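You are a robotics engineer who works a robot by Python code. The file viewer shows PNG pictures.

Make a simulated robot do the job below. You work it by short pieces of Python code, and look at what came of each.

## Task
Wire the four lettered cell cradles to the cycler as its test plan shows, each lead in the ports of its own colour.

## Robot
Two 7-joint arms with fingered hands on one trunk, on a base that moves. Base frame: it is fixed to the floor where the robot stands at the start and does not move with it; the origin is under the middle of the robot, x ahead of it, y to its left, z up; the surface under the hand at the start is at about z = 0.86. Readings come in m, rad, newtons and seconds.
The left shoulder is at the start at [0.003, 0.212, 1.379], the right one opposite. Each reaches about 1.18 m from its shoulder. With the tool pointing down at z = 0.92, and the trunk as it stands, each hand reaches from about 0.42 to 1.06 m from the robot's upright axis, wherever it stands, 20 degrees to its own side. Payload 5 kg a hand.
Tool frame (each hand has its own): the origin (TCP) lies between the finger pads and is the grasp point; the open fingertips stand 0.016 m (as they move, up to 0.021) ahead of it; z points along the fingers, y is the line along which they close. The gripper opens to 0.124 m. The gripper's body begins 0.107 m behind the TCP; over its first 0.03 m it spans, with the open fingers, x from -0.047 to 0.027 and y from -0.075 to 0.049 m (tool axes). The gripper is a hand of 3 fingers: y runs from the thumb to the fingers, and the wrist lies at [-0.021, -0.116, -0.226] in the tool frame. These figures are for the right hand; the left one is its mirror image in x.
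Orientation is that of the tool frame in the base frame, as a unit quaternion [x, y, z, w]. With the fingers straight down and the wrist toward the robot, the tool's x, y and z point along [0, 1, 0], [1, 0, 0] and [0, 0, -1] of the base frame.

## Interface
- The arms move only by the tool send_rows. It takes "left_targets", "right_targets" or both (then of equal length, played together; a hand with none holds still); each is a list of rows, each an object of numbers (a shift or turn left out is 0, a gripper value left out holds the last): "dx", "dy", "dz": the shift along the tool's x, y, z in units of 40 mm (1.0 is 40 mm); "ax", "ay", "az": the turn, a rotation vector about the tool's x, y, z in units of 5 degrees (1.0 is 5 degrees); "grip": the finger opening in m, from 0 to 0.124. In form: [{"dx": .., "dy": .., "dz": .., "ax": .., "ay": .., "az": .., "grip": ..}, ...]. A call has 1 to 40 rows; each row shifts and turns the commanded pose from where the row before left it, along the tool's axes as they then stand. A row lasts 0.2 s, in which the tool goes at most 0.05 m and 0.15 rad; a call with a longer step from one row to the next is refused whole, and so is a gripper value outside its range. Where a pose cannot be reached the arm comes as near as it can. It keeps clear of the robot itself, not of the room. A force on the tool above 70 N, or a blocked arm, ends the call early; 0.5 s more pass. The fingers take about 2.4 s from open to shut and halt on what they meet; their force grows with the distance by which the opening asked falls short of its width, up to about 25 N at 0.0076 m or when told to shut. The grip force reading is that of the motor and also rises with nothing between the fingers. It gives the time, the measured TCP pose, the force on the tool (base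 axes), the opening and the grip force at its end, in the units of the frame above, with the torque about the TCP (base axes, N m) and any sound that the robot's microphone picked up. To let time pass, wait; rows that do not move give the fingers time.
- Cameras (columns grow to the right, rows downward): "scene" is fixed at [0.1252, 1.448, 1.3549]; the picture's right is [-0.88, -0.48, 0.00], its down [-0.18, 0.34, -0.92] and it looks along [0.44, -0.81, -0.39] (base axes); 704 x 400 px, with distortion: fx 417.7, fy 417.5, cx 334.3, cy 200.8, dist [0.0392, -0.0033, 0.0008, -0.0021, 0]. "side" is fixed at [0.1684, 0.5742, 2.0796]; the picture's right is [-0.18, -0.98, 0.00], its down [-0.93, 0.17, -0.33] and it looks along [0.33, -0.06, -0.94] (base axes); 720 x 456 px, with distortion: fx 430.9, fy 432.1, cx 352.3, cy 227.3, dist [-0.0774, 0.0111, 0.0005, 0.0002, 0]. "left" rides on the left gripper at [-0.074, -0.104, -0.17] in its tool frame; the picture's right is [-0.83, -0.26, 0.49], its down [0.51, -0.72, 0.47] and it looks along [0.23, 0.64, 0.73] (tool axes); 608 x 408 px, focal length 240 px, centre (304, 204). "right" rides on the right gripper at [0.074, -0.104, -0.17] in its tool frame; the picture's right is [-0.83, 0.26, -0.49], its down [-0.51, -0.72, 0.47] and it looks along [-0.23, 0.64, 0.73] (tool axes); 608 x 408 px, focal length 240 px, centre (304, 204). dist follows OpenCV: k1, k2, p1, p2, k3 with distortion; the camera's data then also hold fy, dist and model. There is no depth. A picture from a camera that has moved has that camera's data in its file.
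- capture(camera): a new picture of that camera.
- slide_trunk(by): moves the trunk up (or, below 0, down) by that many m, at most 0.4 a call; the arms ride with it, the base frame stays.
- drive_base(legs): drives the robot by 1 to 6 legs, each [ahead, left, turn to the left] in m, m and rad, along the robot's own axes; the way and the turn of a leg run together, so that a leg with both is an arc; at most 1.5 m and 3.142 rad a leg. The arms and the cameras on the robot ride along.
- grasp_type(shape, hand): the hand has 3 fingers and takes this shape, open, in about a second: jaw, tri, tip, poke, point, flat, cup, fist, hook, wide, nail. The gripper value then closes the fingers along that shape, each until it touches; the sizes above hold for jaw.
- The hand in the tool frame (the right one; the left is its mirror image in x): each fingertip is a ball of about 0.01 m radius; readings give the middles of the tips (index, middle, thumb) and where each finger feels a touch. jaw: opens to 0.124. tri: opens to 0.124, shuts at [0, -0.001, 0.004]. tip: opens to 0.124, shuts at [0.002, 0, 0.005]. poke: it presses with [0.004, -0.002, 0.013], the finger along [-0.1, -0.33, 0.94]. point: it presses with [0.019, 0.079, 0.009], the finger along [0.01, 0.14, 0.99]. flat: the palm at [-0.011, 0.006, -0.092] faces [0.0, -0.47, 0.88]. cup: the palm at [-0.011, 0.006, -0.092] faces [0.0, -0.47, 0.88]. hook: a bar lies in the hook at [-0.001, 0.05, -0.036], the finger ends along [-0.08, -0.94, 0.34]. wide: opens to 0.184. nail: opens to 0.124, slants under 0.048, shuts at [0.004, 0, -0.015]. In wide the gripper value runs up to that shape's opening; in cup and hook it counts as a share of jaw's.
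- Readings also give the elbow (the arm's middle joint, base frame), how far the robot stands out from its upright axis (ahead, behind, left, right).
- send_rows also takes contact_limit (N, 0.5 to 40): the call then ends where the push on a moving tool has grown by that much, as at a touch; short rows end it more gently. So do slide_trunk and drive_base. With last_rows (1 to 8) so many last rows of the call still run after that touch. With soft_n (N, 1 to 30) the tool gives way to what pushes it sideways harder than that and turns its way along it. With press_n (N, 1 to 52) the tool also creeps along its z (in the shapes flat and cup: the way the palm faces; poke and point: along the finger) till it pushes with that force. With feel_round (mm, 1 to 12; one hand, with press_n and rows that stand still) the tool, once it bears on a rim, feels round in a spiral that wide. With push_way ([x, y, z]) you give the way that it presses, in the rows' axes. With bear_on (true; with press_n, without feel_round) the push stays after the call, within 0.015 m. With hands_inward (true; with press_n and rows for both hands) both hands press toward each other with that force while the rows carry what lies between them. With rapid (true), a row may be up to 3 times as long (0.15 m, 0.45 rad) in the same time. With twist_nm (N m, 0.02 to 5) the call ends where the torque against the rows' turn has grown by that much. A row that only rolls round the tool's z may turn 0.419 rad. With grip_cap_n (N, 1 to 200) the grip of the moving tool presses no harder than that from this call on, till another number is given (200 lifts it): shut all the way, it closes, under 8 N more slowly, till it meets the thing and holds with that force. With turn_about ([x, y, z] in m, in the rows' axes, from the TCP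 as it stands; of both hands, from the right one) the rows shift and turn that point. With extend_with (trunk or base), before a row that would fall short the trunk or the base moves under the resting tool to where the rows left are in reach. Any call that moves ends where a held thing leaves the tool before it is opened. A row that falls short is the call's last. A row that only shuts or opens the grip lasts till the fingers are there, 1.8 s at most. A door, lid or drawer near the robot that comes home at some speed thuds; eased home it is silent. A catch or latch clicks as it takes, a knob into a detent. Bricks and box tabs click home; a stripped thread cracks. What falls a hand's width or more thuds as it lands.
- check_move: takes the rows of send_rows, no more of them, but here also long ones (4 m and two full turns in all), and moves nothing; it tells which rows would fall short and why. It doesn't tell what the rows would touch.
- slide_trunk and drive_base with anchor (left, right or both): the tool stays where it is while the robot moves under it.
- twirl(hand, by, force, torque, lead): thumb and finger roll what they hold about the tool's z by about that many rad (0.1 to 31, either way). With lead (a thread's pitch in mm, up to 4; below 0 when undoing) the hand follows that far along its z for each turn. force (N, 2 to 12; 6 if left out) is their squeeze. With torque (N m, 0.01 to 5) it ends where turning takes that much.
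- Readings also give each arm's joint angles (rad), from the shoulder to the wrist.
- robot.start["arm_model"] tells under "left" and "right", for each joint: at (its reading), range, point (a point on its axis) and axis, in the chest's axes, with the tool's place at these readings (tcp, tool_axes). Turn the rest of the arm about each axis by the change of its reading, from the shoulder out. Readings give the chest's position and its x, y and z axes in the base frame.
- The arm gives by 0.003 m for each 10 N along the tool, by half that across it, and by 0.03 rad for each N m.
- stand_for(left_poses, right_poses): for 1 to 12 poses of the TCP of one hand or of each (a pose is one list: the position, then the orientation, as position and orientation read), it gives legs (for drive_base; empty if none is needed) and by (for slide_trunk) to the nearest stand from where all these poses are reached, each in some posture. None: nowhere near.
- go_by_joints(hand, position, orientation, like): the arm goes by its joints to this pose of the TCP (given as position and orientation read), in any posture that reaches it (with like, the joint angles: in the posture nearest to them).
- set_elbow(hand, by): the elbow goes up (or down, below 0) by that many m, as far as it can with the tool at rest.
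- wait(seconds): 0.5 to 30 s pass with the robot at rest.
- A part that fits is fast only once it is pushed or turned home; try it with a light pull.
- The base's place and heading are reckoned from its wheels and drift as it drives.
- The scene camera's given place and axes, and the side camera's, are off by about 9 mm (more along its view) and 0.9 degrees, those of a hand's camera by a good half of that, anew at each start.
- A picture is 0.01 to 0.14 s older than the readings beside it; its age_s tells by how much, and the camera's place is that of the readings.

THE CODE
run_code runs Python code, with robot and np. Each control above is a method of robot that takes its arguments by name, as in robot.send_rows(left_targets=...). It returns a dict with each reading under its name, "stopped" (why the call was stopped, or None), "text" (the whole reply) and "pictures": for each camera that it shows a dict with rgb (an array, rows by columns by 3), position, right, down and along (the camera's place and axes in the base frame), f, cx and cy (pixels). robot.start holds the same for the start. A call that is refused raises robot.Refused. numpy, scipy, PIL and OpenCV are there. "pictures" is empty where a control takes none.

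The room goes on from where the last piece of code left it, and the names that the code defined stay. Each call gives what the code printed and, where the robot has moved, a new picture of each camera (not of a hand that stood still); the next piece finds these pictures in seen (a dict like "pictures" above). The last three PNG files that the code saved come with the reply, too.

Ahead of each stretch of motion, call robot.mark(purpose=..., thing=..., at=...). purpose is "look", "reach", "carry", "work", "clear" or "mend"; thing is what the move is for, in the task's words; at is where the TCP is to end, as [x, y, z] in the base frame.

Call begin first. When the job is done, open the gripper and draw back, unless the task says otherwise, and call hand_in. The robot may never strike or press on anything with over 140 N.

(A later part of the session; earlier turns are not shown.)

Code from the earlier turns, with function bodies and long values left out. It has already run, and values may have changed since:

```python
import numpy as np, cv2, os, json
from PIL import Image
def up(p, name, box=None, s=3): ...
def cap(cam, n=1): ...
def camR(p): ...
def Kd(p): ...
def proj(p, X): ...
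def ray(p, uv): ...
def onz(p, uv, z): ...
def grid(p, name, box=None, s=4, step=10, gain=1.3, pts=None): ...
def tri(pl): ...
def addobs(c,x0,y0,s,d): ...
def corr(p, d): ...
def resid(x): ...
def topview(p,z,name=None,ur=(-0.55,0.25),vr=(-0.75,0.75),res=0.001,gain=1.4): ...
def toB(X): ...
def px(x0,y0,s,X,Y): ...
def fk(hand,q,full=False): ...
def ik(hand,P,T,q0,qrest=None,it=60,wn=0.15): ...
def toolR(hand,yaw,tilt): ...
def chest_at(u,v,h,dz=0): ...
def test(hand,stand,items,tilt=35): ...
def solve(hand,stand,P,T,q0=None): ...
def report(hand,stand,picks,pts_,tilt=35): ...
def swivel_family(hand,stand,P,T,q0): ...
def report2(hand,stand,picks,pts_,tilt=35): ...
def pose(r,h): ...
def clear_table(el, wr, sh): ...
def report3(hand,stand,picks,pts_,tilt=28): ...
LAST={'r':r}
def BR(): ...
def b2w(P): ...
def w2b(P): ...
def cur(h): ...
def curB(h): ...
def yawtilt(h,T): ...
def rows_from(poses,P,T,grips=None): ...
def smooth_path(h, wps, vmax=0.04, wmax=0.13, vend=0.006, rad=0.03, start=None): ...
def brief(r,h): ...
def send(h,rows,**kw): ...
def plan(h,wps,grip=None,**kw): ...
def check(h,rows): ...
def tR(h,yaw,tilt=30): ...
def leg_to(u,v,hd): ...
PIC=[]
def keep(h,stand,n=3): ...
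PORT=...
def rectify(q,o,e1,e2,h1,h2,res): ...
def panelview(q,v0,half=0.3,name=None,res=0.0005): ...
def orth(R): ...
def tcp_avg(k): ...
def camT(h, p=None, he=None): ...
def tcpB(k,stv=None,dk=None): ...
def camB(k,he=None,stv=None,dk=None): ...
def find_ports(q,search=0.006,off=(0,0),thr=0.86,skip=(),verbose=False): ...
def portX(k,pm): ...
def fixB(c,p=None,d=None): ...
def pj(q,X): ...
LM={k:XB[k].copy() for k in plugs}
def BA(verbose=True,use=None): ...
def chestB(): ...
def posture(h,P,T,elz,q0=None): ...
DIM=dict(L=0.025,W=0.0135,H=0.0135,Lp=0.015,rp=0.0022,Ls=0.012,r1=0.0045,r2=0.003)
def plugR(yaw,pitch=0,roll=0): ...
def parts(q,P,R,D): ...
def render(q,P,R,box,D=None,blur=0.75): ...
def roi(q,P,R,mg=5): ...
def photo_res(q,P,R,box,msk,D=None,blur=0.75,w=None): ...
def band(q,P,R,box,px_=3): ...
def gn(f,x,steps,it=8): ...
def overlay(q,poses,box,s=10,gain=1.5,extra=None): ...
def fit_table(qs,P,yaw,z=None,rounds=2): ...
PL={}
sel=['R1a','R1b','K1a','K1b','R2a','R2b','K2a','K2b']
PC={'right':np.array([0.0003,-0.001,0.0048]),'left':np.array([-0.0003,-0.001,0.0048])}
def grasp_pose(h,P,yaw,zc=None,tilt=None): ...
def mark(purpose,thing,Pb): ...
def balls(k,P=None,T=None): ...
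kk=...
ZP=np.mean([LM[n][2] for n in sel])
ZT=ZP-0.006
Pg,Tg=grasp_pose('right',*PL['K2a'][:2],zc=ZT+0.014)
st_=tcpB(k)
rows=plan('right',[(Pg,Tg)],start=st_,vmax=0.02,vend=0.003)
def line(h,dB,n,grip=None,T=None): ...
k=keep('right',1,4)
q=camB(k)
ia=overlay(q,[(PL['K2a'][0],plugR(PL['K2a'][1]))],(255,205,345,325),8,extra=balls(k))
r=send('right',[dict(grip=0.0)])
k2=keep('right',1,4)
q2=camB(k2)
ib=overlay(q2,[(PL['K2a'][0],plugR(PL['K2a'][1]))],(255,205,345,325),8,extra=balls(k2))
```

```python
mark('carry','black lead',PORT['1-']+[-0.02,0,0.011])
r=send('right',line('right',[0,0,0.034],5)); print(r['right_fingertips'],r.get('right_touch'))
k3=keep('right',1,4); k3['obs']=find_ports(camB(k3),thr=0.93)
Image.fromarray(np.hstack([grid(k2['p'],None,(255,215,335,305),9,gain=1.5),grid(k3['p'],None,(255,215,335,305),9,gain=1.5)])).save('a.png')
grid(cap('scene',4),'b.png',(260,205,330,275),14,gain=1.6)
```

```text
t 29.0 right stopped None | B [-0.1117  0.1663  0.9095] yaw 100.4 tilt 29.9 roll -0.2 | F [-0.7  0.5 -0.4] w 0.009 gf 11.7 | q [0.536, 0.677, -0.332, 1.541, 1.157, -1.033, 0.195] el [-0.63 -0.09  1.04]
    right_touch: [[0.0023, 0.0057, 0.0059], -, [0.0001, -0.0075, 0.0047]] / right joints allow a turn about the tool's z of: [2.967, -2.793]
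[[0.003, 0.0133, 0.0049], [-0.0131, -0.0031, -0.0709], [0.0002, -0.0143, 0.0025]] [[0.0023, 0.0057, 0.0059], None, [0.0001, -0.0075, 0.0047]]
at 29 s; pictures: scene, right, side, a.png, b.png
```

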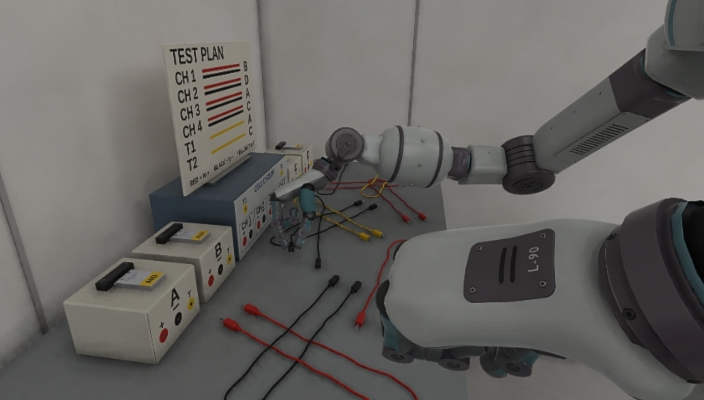

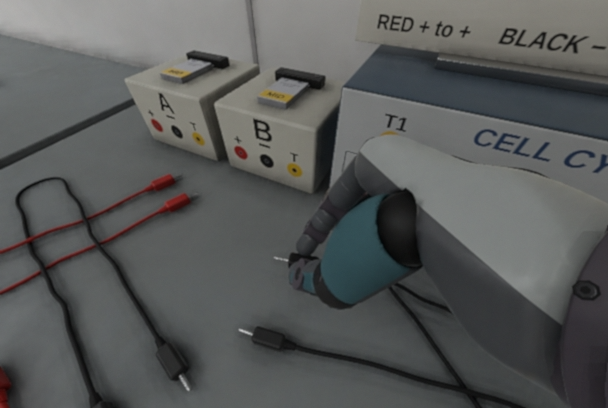

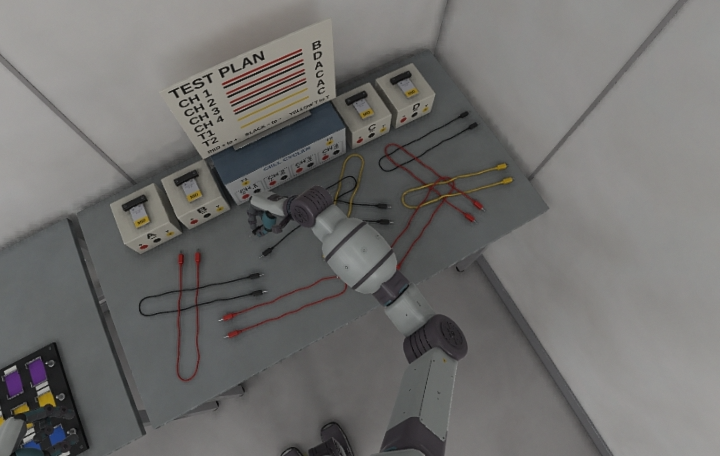

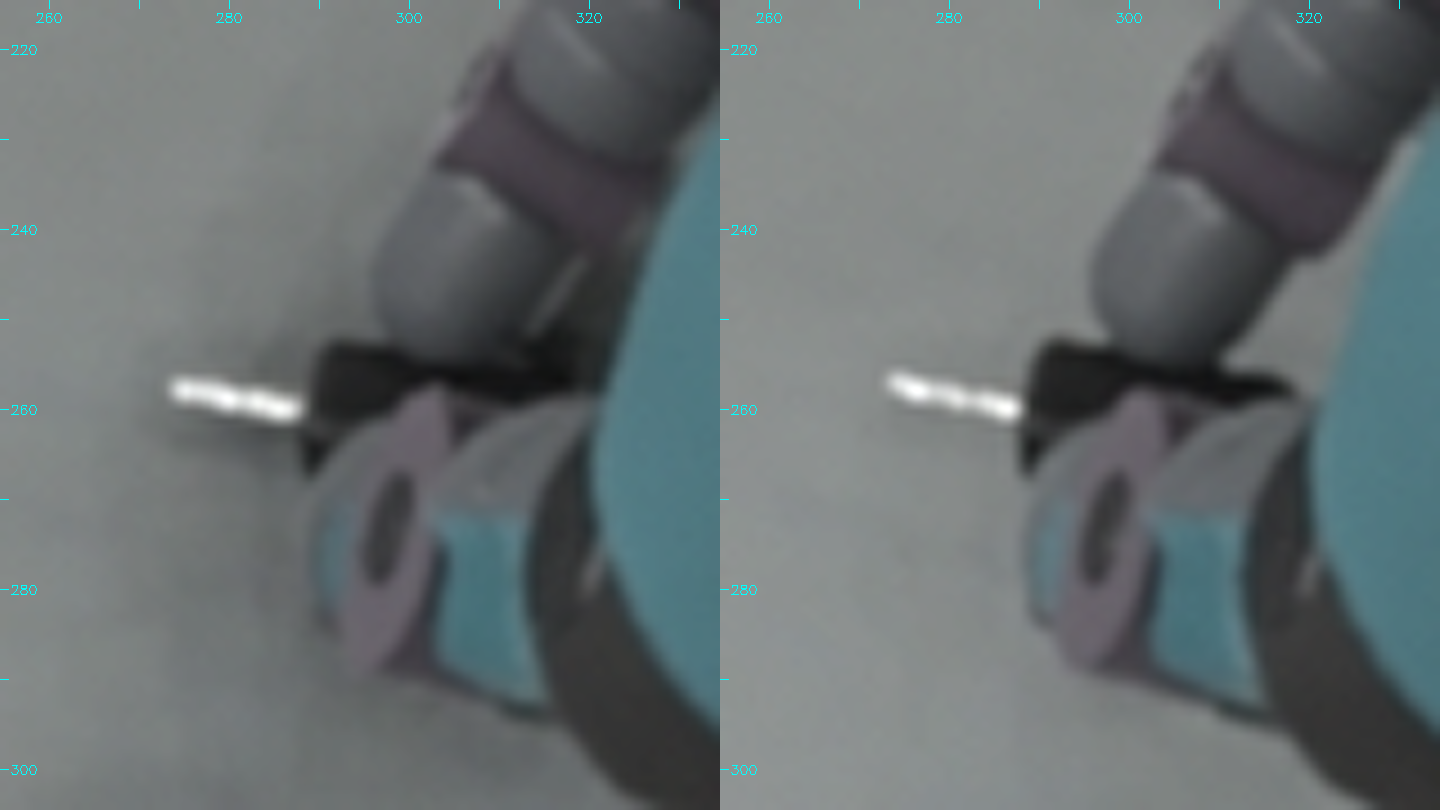

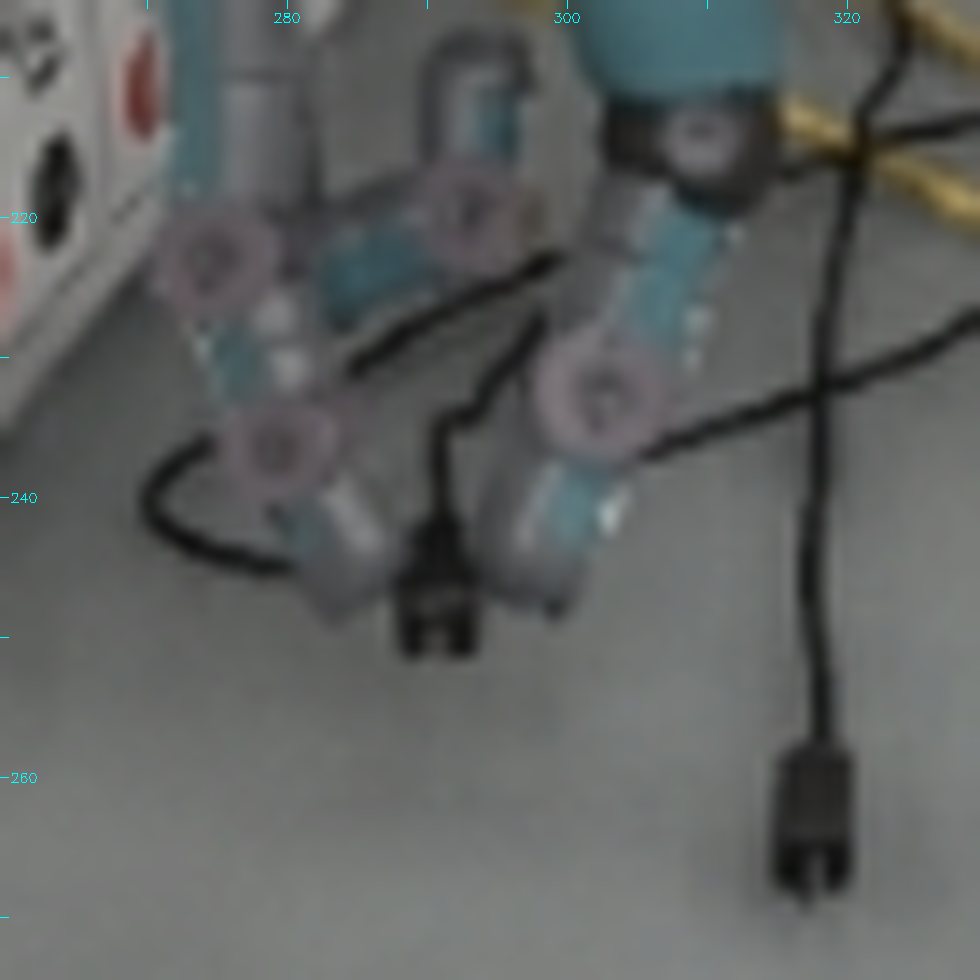

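```python
import inspect
DIM.update(L=0.025,W=0.0115,H=0.0115,Lp=0.015,rp=0.0018,Ls=0.011,r1=0.004,r2=0.0032)
BA(); ZP=np.mean([LM[n][2] for n in sel])
def finger_mask(h,shape):
    mk=np.zeros(shape[:2],np.uint8)
    pts=np.array([(289,285),(288,274),(289,268),(292,263.5),(298,260),(302,257),(308,258),(318,258),(321,250),(330,220),(400,220),(400,330),(295,330)],float); c=np.array([304.8,245.0])
    if h=='left': pts[:,0]=607-pts[:,0]; c[0]=607-c[0]
    pts=pts+FOFF[h]; c=c+FOFF[h]
    cv2.fillPoly(mk,[np.round(pts).astype(np.int32)],1); cv2.circle(mk,tuple(int(round(a)) for a in c),11,1,-1)
    return cv2.dilate(mk,np.ones((3,3),np.uint8))==0
FOFF={'right':np.zeros(2),'left':np.zeros(2)}
def fit_masked(q,h,pf,x,steps,prior=None,rounds=2,bandpx=3):
    fm=finger_mask(h,q['rgb'].shape)
    for _ in range(rounds):
        P0,R0=pf(x); b=roi(q,P0,R0,6); mk=band(q,P0,R0,b,bandpx)&fm[b[1]:b[3],b[0]:b[2]]
        x,r_,sd=gn(lambda x:np.r_[photo_res(q,*pf(x),b,mk,blur=0.85).ravel()/12,[] if prior is None else prior(x)],x,steps)
    return x,np.sqrt(np.mean(r_**2))*12,sd
P2,T2=tcpB(PIC[-3]); print('tcp at grasp',P2,PIC[-3]['dk'])
G={}
for kk in(k2,k3):
    q=camT('right',kk['p'])
    pf=lambda x:(T2.T@(np.r_[x[:2],ZP]-P2),T2.T@plugR(x[2]))
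    x_,rm,sd=fit_masked(q,'right',pf,np.r_[PL['K2a'][0][:2],PL['K2a'][1]+0.07],[3e-4,3e-4,0.02]); print(x_[:2],np.degrees(x_[2]),rm,sd)
    G['right']=pf(x_); print(G['right'][0].round(4),G['right'][1][:,0].round(3))
Image.fromarray(overlay(q,[G['right']],(255,225,335,290),12)).save('a.png')
def tipT(g): return g[0]+g[1][:,0]*(DIM['L']/2+DIM['Lp'])
def insert_pose(h,g,port,gap,roll=0.0):
    # tool pose that lays the held plug's axis on the port's axis, pin tip `gap` before the panel
    T=plugR(0,0,roll)@g[1].T
    return PORT[port]+[-gap,0,0]-T@tipT(g),T
Pi,Ti=insert_pose('right',G['right'],'1-',0.012); print(Pi,np.degrees(yawtilt('right',Ti)))
Pc_,Tc_=curB('right')
mid=(np.array([-0.085,0.135,0.92]),tR('right',40,30))
rows=plan('right',[mid,(Pi,Ti)]); check('right',rows)
```

```text
rms [0.4 0.4 0.4 0.5 0.2 0.4 0.3 0.4 0.6 0.5 0.3 0.4]
left [ 0.2  -0.05  0.36] [-1.8 -3.4 -2.7] sd [0.11 0.11 0.1 ] [1.7 2.  1.4]
right [ 0.31 -0.    0.08] [ 0.6  0.5 -2.4] sd [0.07 0.09 0.1 ] [1.5 2.  1.4]
PM [-1.6  0.4  0.6  0.2 -0.5 -0.7  0.   0.   0.1  0.1] sd z 1.2 plug z 0.8644 stand [0.7717 0.6735 0.3255 0.    ] sd [2.3 1.5 2.3 0.2]
tcp at grasp [-0.11145357  0.16606393  0.87719731] [-5.82731590e-04  1.25648902e-04  7.12956612e-04 -2.33601566e-04
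  4.13506350e-04  3.10801339e-05]
[-0.11645072  0.16916291] 102.3871357150577 10.640512439276325 [1.47018202e-04 6.84191683e-05 7.88323642e-03]
[-0.003  -0.0044  0.0131] [ 0.866 -0.033  0.498]
[-0.1157037   0.16961111] 104.4335602714335 9.220564811801026 [7.44848931e-05 5.27606896e-05 4.12283691e-03]
[-0.0027 -0.0036  0.0133] [ 0.865 -0.068  0.497]
[-0.04399459  0.11276818  0.90543721] [-3.92393066 29.9015033  -0.16449185]
18 rows: every row is in reach
right fingertips at the last pose, as now bent (base frame): [[0.703, 0.755, 0.903], [0.649, 0.757, 0.961], [0.693, 0.781, 0.904]]
at 29 s; pictures: scene, side, a.png
```

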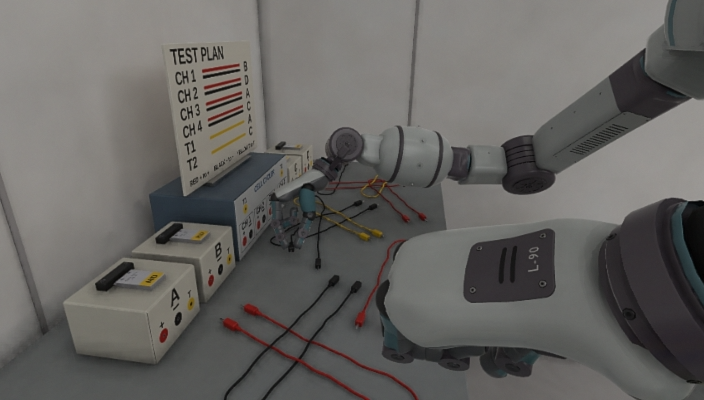

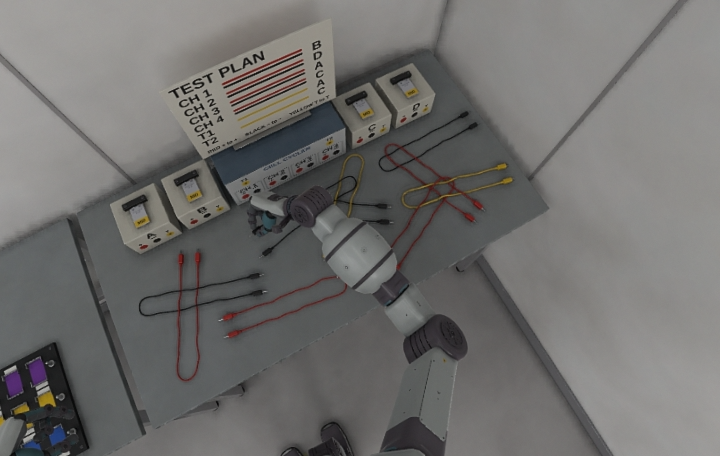

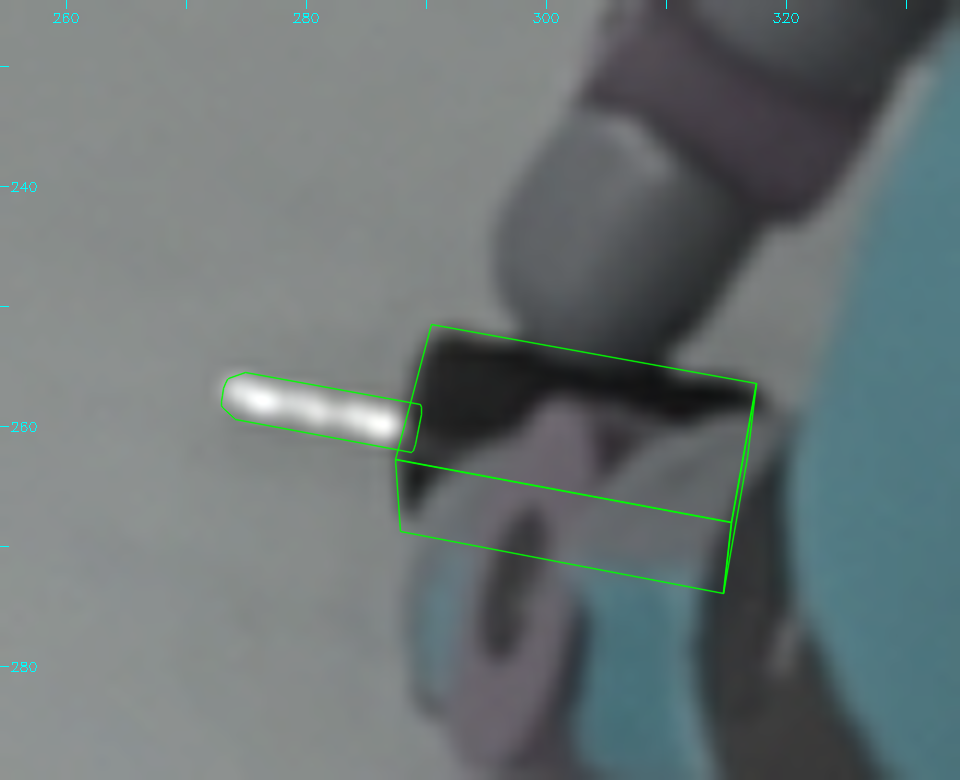

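```python
mark('carry','black lead',Pi)
r=send('right',rows); print(r['right_fingertips'],r.get('right_touch'))
k=keep('right',1,4); k['obs']=find_ports(camB(k),thr=0.93,verbose=True)
grid(k['p'],'a.png',(225,205,345,305),11,gain=1.4)
SC=cap('scene',6); grid(SC,'b.png',(225,195,305,265),14,gain=1.6)
```

```text
t 32.3 right stopped stopped in row 14 (right hand): the held thing left the tool; the commanded pose is now the measured one | B [-0.0682  0.1242  0.9166] yaw 21.0 tilt 30.6 roll 0.4 | F [-0.4 -0.9  0.4] w 0.0 gf 9.4 | q [0.457, 0.279, -0.187, 1.714, -0.248, -1.431, 1.58] el [-0.64  0.08  0.95]
    right joints allow a turn about the tool's z of: [2.967, -1.745] / stopped in row 14 (right hand): the held thing left the tool; the commanded pose is now the measured one
[[0.0029, 0.0093, 0.0058], [-0.0134, -0.0038, -0.0565], [0.0003, -0.01, 0.0039]] None
    B- cc 0.983 True [2.7 4.1]
    BT cc 0.980 True [3.1 3.9]
    1+ cc 0.984 True [3.9 3.9]
    1- cc 0.976 True [4.5 3.9]
    2+ cc 0.977 True [5.4 3.8]
    T1 cc 0.975 True [4.1 2.6]
at 32 s; pictures: scene, right, side, a.png, b.png
```

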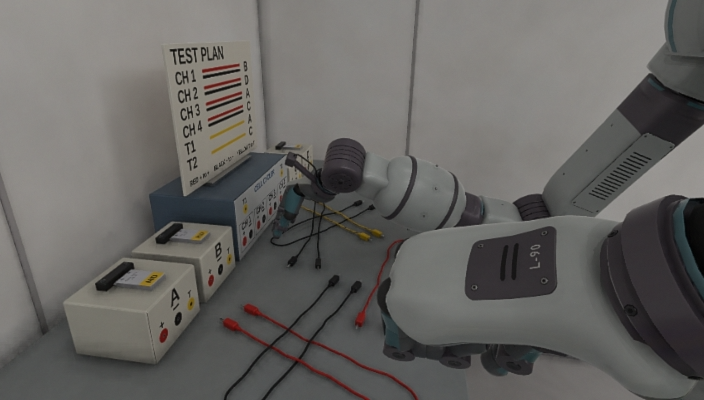

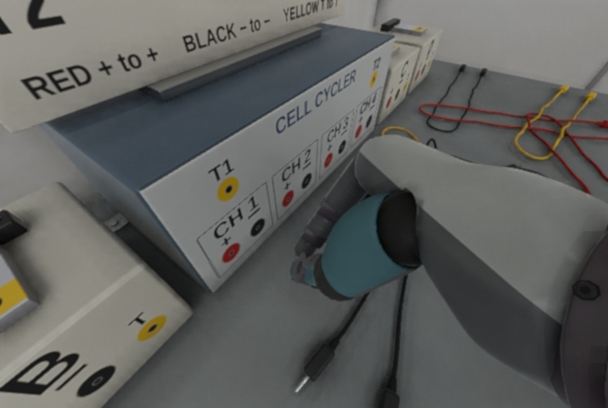

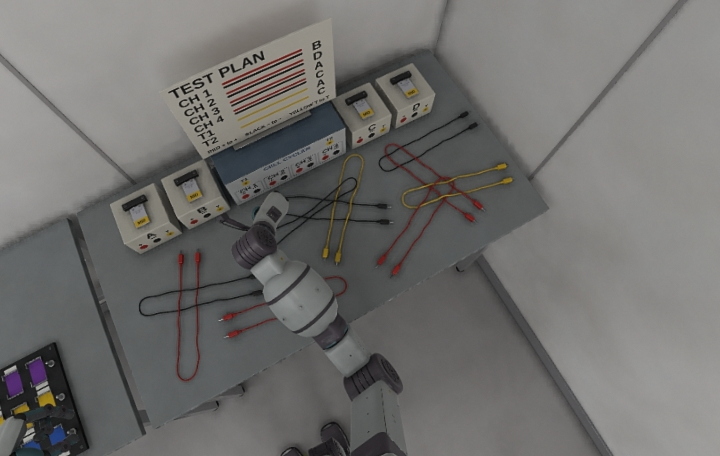

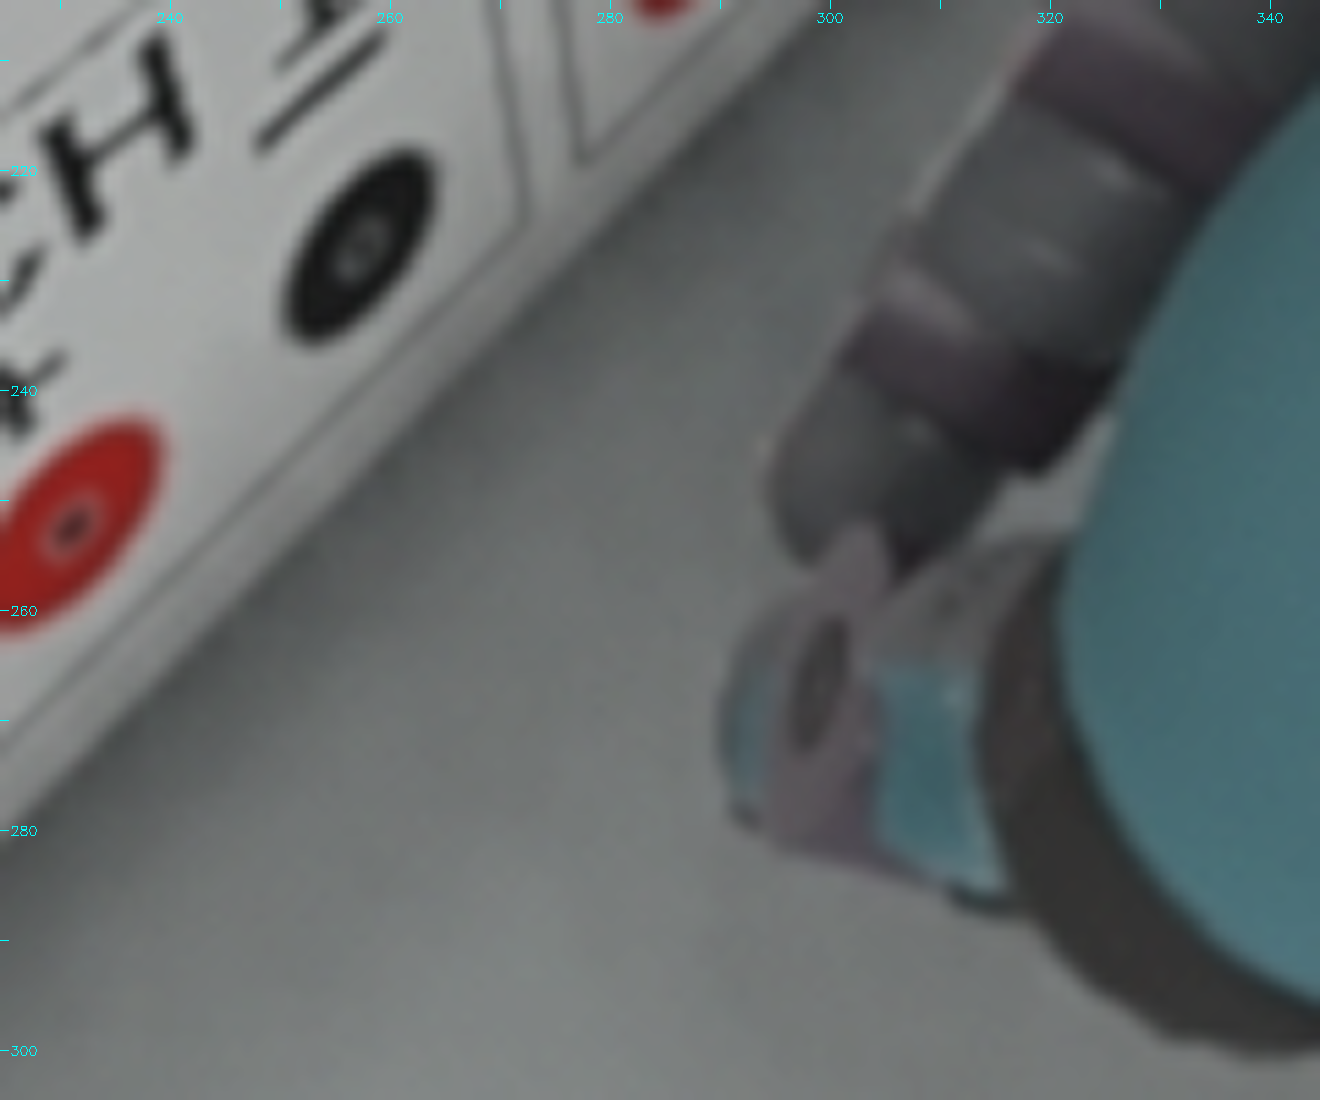

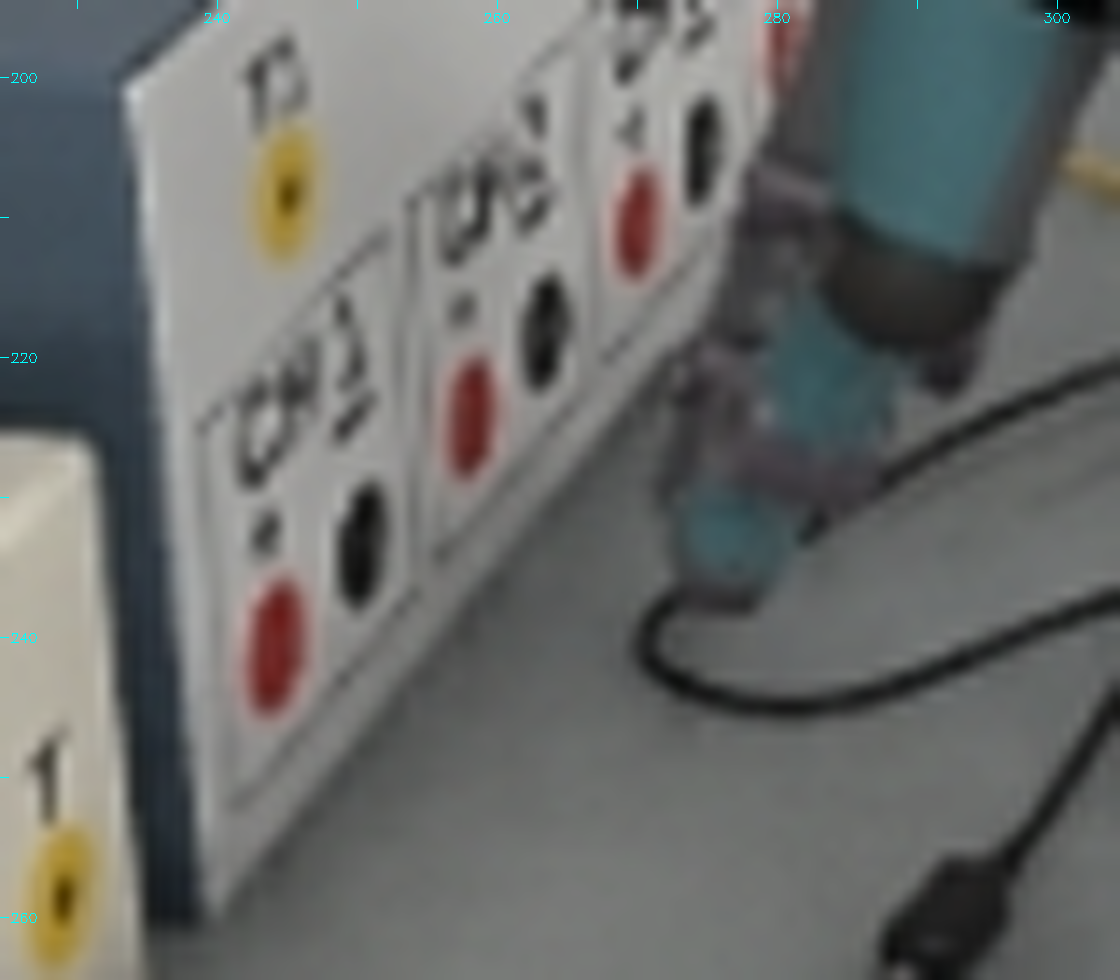

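```python
k=PIC[-1]; BA(); k['obs']=find_ports(camB(k),thr=0.93,verbose=True); BA(); ZP=np.mean([LM[n][2] for n in sel])
print([ (kk['dk']*1e3).round(1) for kk in PIC[-6:] if 'dk' in kk])
q=camB(k); SD=cap('side',4)
g0=onz(q,(319,362),ZP)[0]; tip=onz(q,(297,391),ZP)[0]; y0=np.arctan2(*(tip-g0)[[1,0]])
PL['K2a']=fit_table([q],g0,y0); print(PL['K2a'][0],np.degrees(PL['K2a'][1]),PL['K2a'][2])
Image.fromarray(overlay(q,[(PL['K2a'][0],plugR(PL['K2a'][1])),(PL['K2b'][0],plugR(PL['K2b'][1]))],(270,280,430,408),8,gain=2)).save('a.png')
P2,T2=tcpB(PIC[-4]); print('tcp at grasp',P2)
q=camT('right',k3['p']); pf=lambda x:(T2.T@(np.r_[x[:2],ZP]-P2),T2.T@plugR(x[2]))
x_,rm,sd=fit_masked(q,'right',pf,np.r_[-0.1157,0.1696,np.radians(104)],[3e-4,3e-4,0.02]); print(pf(x_)[0].round(4),x_)
print('index ball in picture',pj(q,k3['tips'][0]),'thumb',pj(q,k3['tips'][2]))
grid(SC,'b.png',(240,170,400,290),9,gain=1.6)
```

```text
rms [0.4 0.4 0.4 0.5 0.3 0.4 0.3 0.4 0.7 0.5 0.4 0.6 0.4]
left [ 0.23 -0.11  0.32] [-2.7 -4.9 -1.8] sd [0.11 0.1  0.1 ] [1.4 1.4 1.1]
right [0.4  0.01 0.02] [ 1.  -1.5 -1. ] sd [0.06 0.08 0.09] [0.6 0.9 0.9]
PM [-0.8  0.3  0.7  0.3 -0.5 -0.7  0.   0.   0.1  0.1] sd z 1.1 plug z 0.8651 stand [0.7744 0.6752 0.3268 0.    ] sd [0.5 0.6 2.1 0.2]
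    B- cc 0.990 True [0.  0.1]
    BT cc 0.984 True [-0. -0.]
    1+ cc 0.987 True [-0.1  0.1]
    1- cc 0.981 True [-0.1  0.1]
    2+ cc 0.982 True [0.1 0. ]
    2- cc 0.975 True [0.1 0.1]
    3+ cc 0.972 True [0.3 0. ]
    3- cc 0.964 True [0.3 0.2]
    4+ cc 0.974 True [0.8 0.1]
    4- cc 0.961 True [0.9 0. ]
    C+ cc 0.970 True [1. 0.]
    C- cc 0.964 True [1.1 0.1]
    CT cc 0.961 True [ 1.5 -0.4]
    D+ cc 0.955 False [ 2.2 -0.6]
    D- cc 0.973 False [ 1.8 -0.4]
    DT cc 0.851 True [ 1.9 -0.4]
    T1 cc 0.982 True [ 0.  -0.1]
    T2 cc 0.972 True [ 0.8 -0. ]
rms [0.4 0.4 0.4 0.5 0.4 0.4 0.3 0.5 0.7 0.5 0.4 0.5 0.4]
left [ 0.23 -0.13  0.31] [-2.6 -4.8 -1.8] sd [0.11 0.1  0.1 ] [1.4 1.4 1.1]
right [0.43 0.02 0.02] [ 0.9 -1.2 -1.1] sd [0.05 0.08 0.09] [0.6 0.9 0.9]
PM [-0.8  0.2  0.7  0.4 -0.5 -0.7  0.  -0.   0.   0.1] sd z 1.1 plug z 0.865 stand [0.7745 0.6752 0.3271 0.    ] sd [0.5 0.6 2.1 0.2]
[array([-0.8,  0.5, -0.2, -0.3, -0.6, -0.1]), array([ 0.4,  0. , -0. ,  0.7, -0. ,  0.1]), array([-0.5, -0. ,  0.8, -0.1,  0.4,  0.2]), array([ 0.5, -0.3,  0.7, -0.1,  0.2,  0.4]), array([-1.3,  0.3, -0.4,  0. , -0.1, -0.6])]
[-0.11886828  0.17591668  0.86496732] 82.11699762604047 9.589983243203706
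tcp at grasp [-0.11419125  0.16541928  0.87736922]
[-0.0023 -0.001   0.013 ] [-0.11593193  0.16965757  1.82136597]
index ball in picture [[306.24144844 243.81113627]] thumb [[302.07571593 271.57086568]]
at 32 s; pictures: a.png, b.png
```

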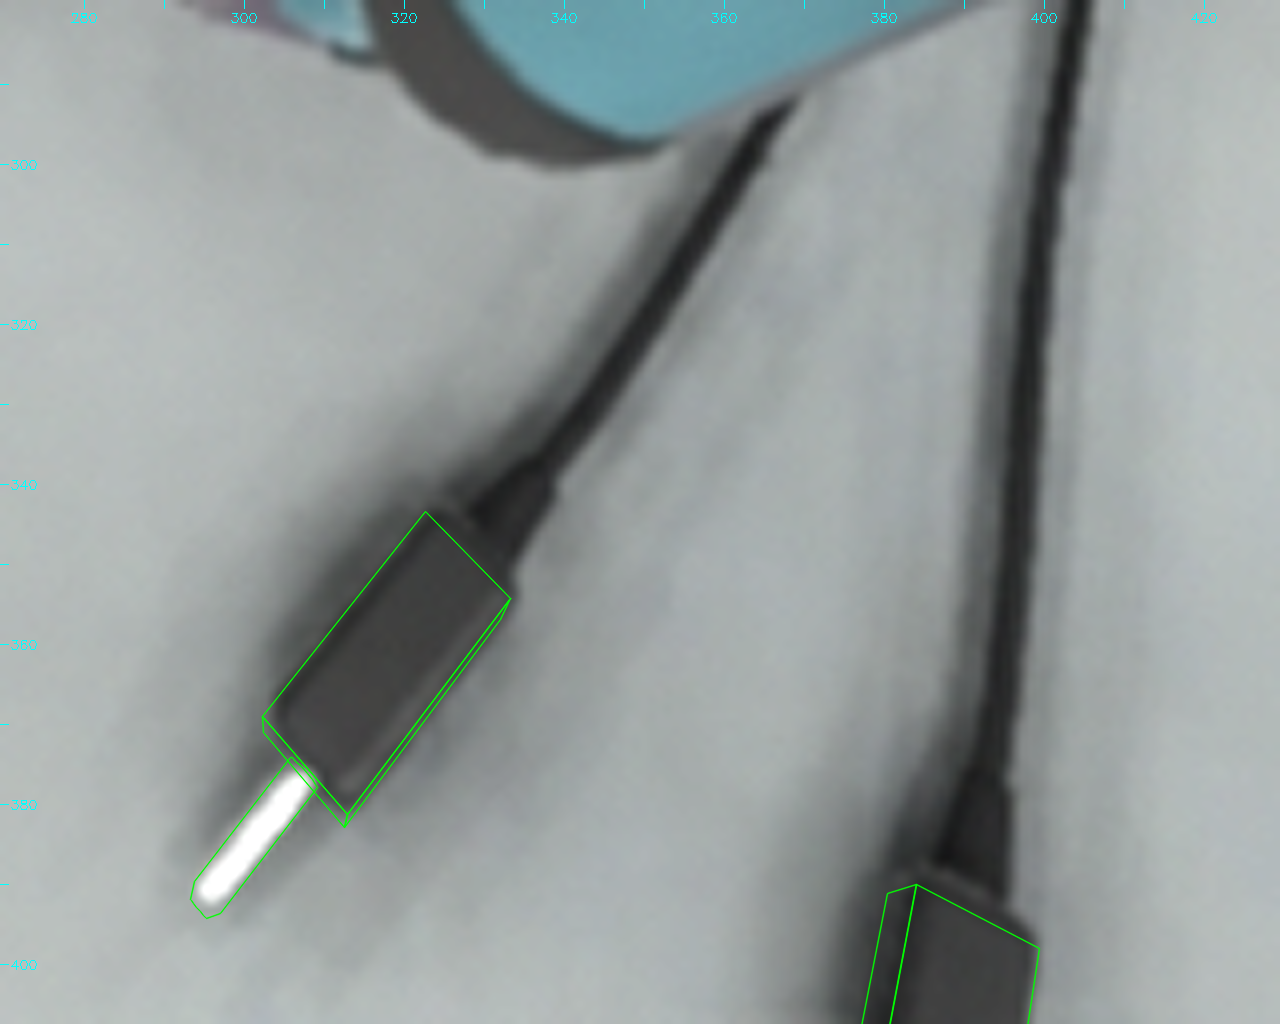

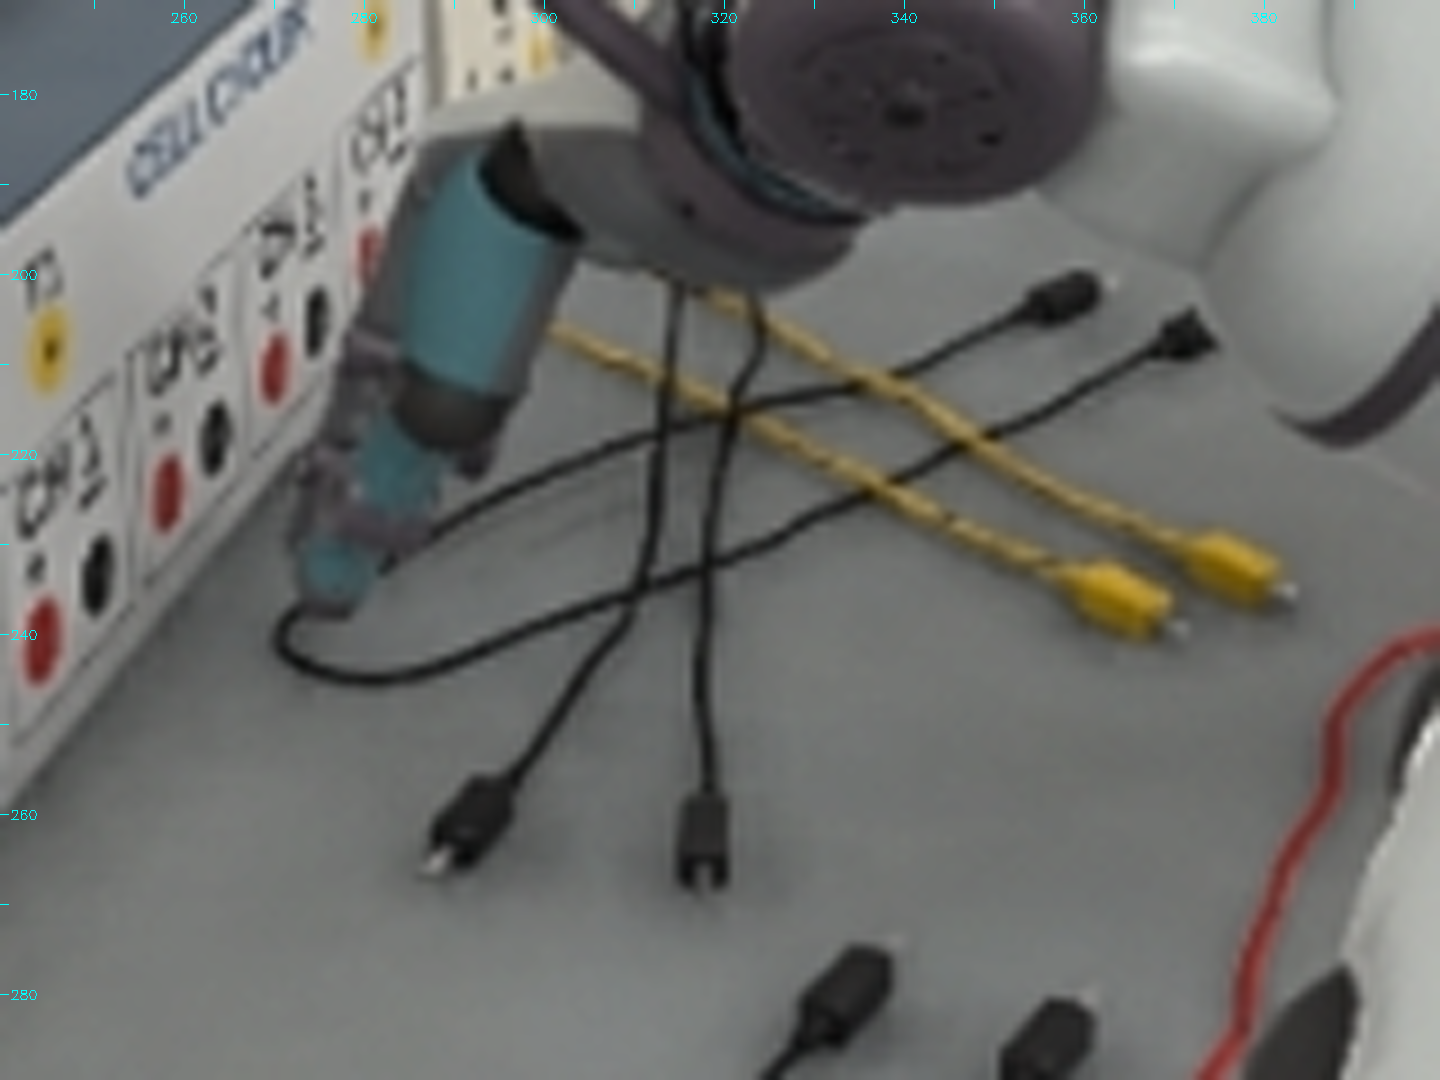

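```python
Pp,yp=PL['K2a'][:2]
Tn=toolR('right',yp-np.radians(2),np.radians(10)); Pn=np.array([Pp[0],Pp[1],0.905])
mark('mend','black lead',Pn)
rows=plan('right',[(np.array([-0.10,0.15,0.925]),toolR('right',np.radians(55),np.radians(20))),(Pn,Tn)],grip=0.03)
r=send('right',rows)
r=robot.grasp_type(shape='nail',hand='right'); LAST['r']=r; print(r['right_fingertips'],r['right_grip_width'])
r=send('right',[dict(grip=0.024)]); print(r['right_fingertips'])
k=keep('right',1,4); k['obs']=find_ports(camB(k),thr=0.93)
SC=cap('scene',8)
def balls2(q,P,T,tips,rad=0.01):
    out=[]
    for t in np.array(tips):
        c=P+T@t; d=c-q['position']; d/=np.linalg.norm(d); e1=np.cross(d,[0,0,1]); e1/=np.linalg.norm(e1); e2=np.cross(d,e1)
        a=np.linspace(0,2*np.pi,24,endpoint=False); out.append(c+rad*(np.cos(a)[:,None]*e1+np.sin(a)[:,None]*e2))
    return out
qs=fixB('scene',SC)
Image.fromarray(overlay(qs,[],(255,200,335,275),14,gain=1.7,extra=balls2(qs,*tcpB(k),k['tips']))).save('a.png')
Image.fromarray(overlay(camB(k),[],(245,180,375,320),8,gain=1.6,extra=balls(k))).save('b.png')
```

```text
t 35.1 right stopped None | B [-0.1181  0.1766  0.9034] yaw 80.0 tilt 9.9 roll 0.1 | F [ 0.5  1.  -0.2] w 0.0299 gf 0.1 | q [0.515, 0.569, -0.379, 1.751, 0.419, -1.276, 0.705] el [-0.63 -0.04  1.01]
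    right joints allow a turn about the tool's z of: [1.222, -3.665]
[[0.0005, 0.0698, 0.0029], [-0.0134, -0.0038, -0.0565], [0.0003, -0.0701, 0.0024]] 0.1185
t 38.6 right stopped None | B [-0.1181  0.1765  0.9034] yaw 80.0 tilt 9.9 roll 0.1 | F [-0.8 -0.2 -0.3] w 0.0246 gf 0.1 | q [0.513, 0.569, -0.379, 1.751, 0.421, -1.276, 0.705] el [-0.63 -0.04  1.01]
    right joints allow a turn about the tool's z of: [1.222, -3.665]
[[0.0054, 0.0199, -0.0152], [-0.0135, -0.004, -0.0585], [0.0027, -0.022, -0.0171]]
at 39 s; pictures: scene, right, side, a.png, b.png
```

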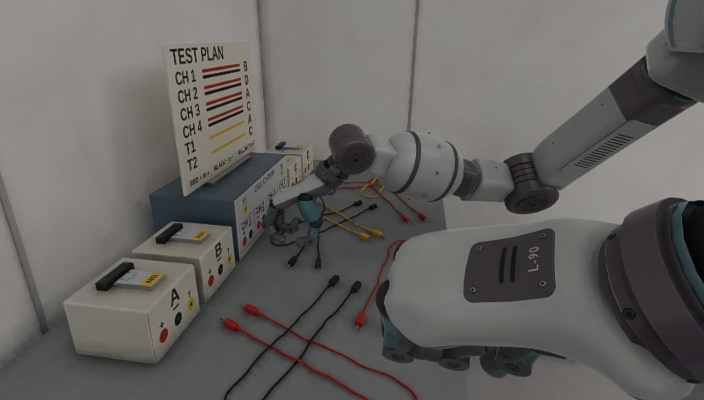

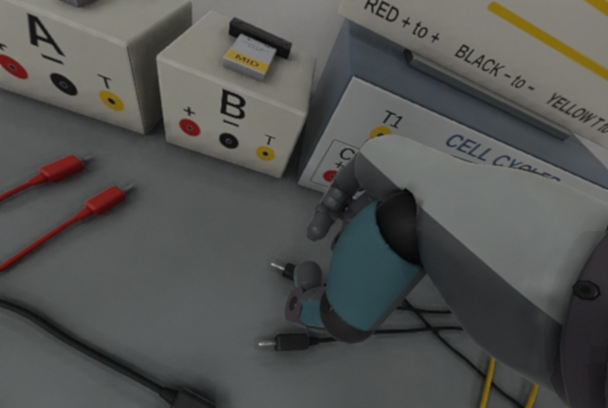

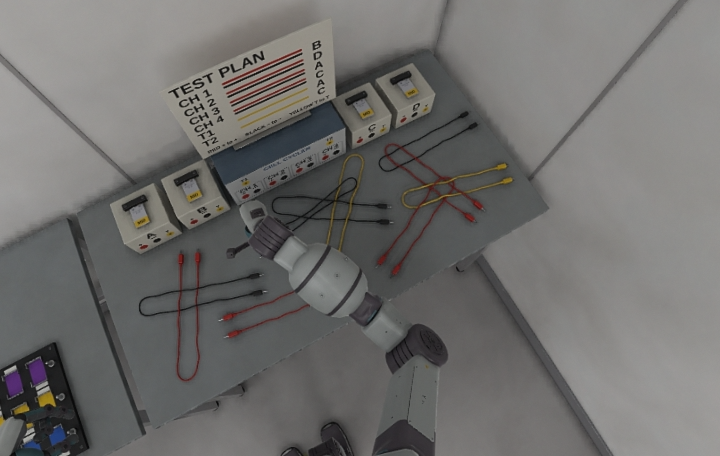

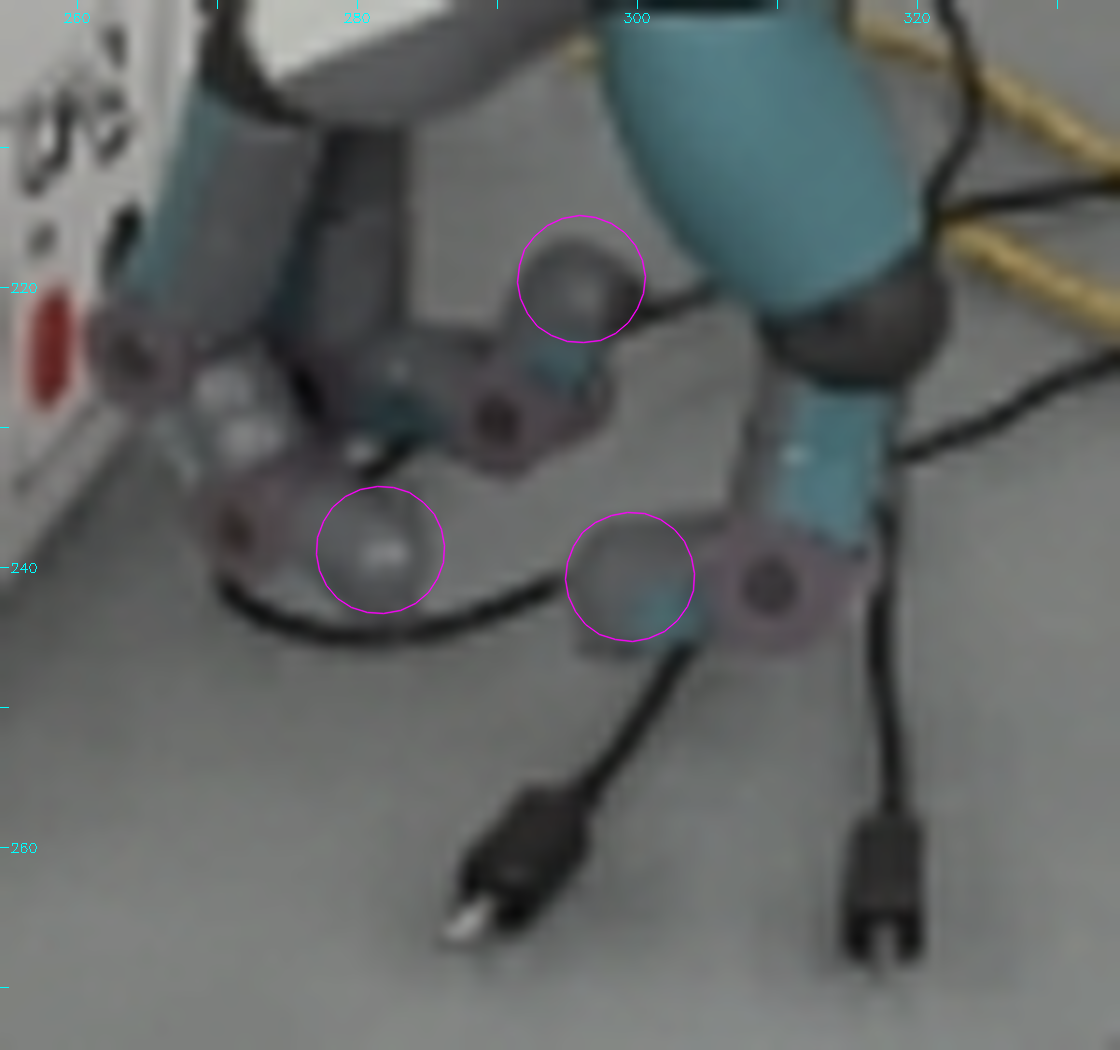

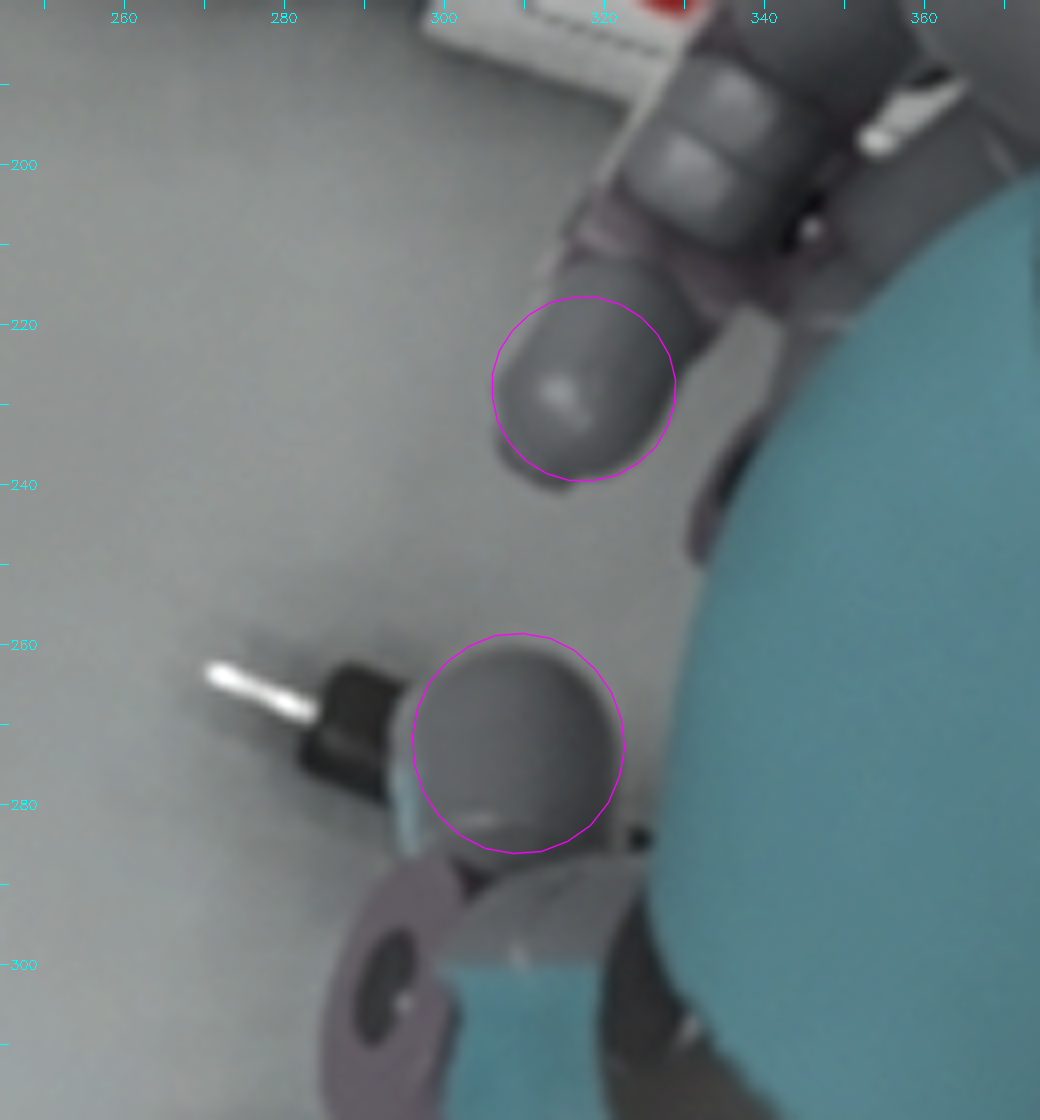

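```python
k=PIC[-1]; BA(verbose=False); q=camB(k)
PC['right']=np.array([0.0015,-0.001,0.004]); PC['left']=np.array([-0.0015,-0.001,0.004]); BACK=0.003
SKEW={'right':np.radians(-4),'left':np.radians(4)}
mark('mend','black lead',[Pp[0],Pp[1],0.876])
r=robot.grasp_type(shape='tip',hand='right'); LAST['r']=r
st_=tcpB(k)
Pg,Tg=grasp_pose('right',Pp,yp+SKEW['right'],zc=0.8765,tilt=15)
rows=[dict(grip=0.021)]+plan('right',[(Pg,Tg)],start=st_,vmax=0.02,vend=0.003)
r=send('right',rows); print(r['right_fingertips'],Pg)
k=keep('right',1,3); k['obs']=find_ports(camB(k),thr=0.93)
Image.fromarray(overlay(camB(k),[(Pp,plugR(yp))],(255,205,345,305),9,extra=balls(k))).save('a.png')
```

```text
t 42.8 right stopped None | B [-0.1198  0.1709  0.8797] yaw 78.2 tilt 14.7 roll 0.2 | F [-0.7 -0.3  0.2] w 0.0218 gf 0.1 | q [0.456, 0.564, -0.333, 1.728, 0.449, -1.185, 0.726] el [-0.65 -0.04  1.  ]
    right joints allow a turn about the tool's z of: [1.396, -3.491]
[[0.0021, 0.0203, 0.0051], [-0.0129, -0.0034, -0.0563], [-0.0008, -0.0201, 0.0027]] [-0.11901898  0.17034413  0.87997547]
at 43 s; pictures: scene, right, side, a.png
```

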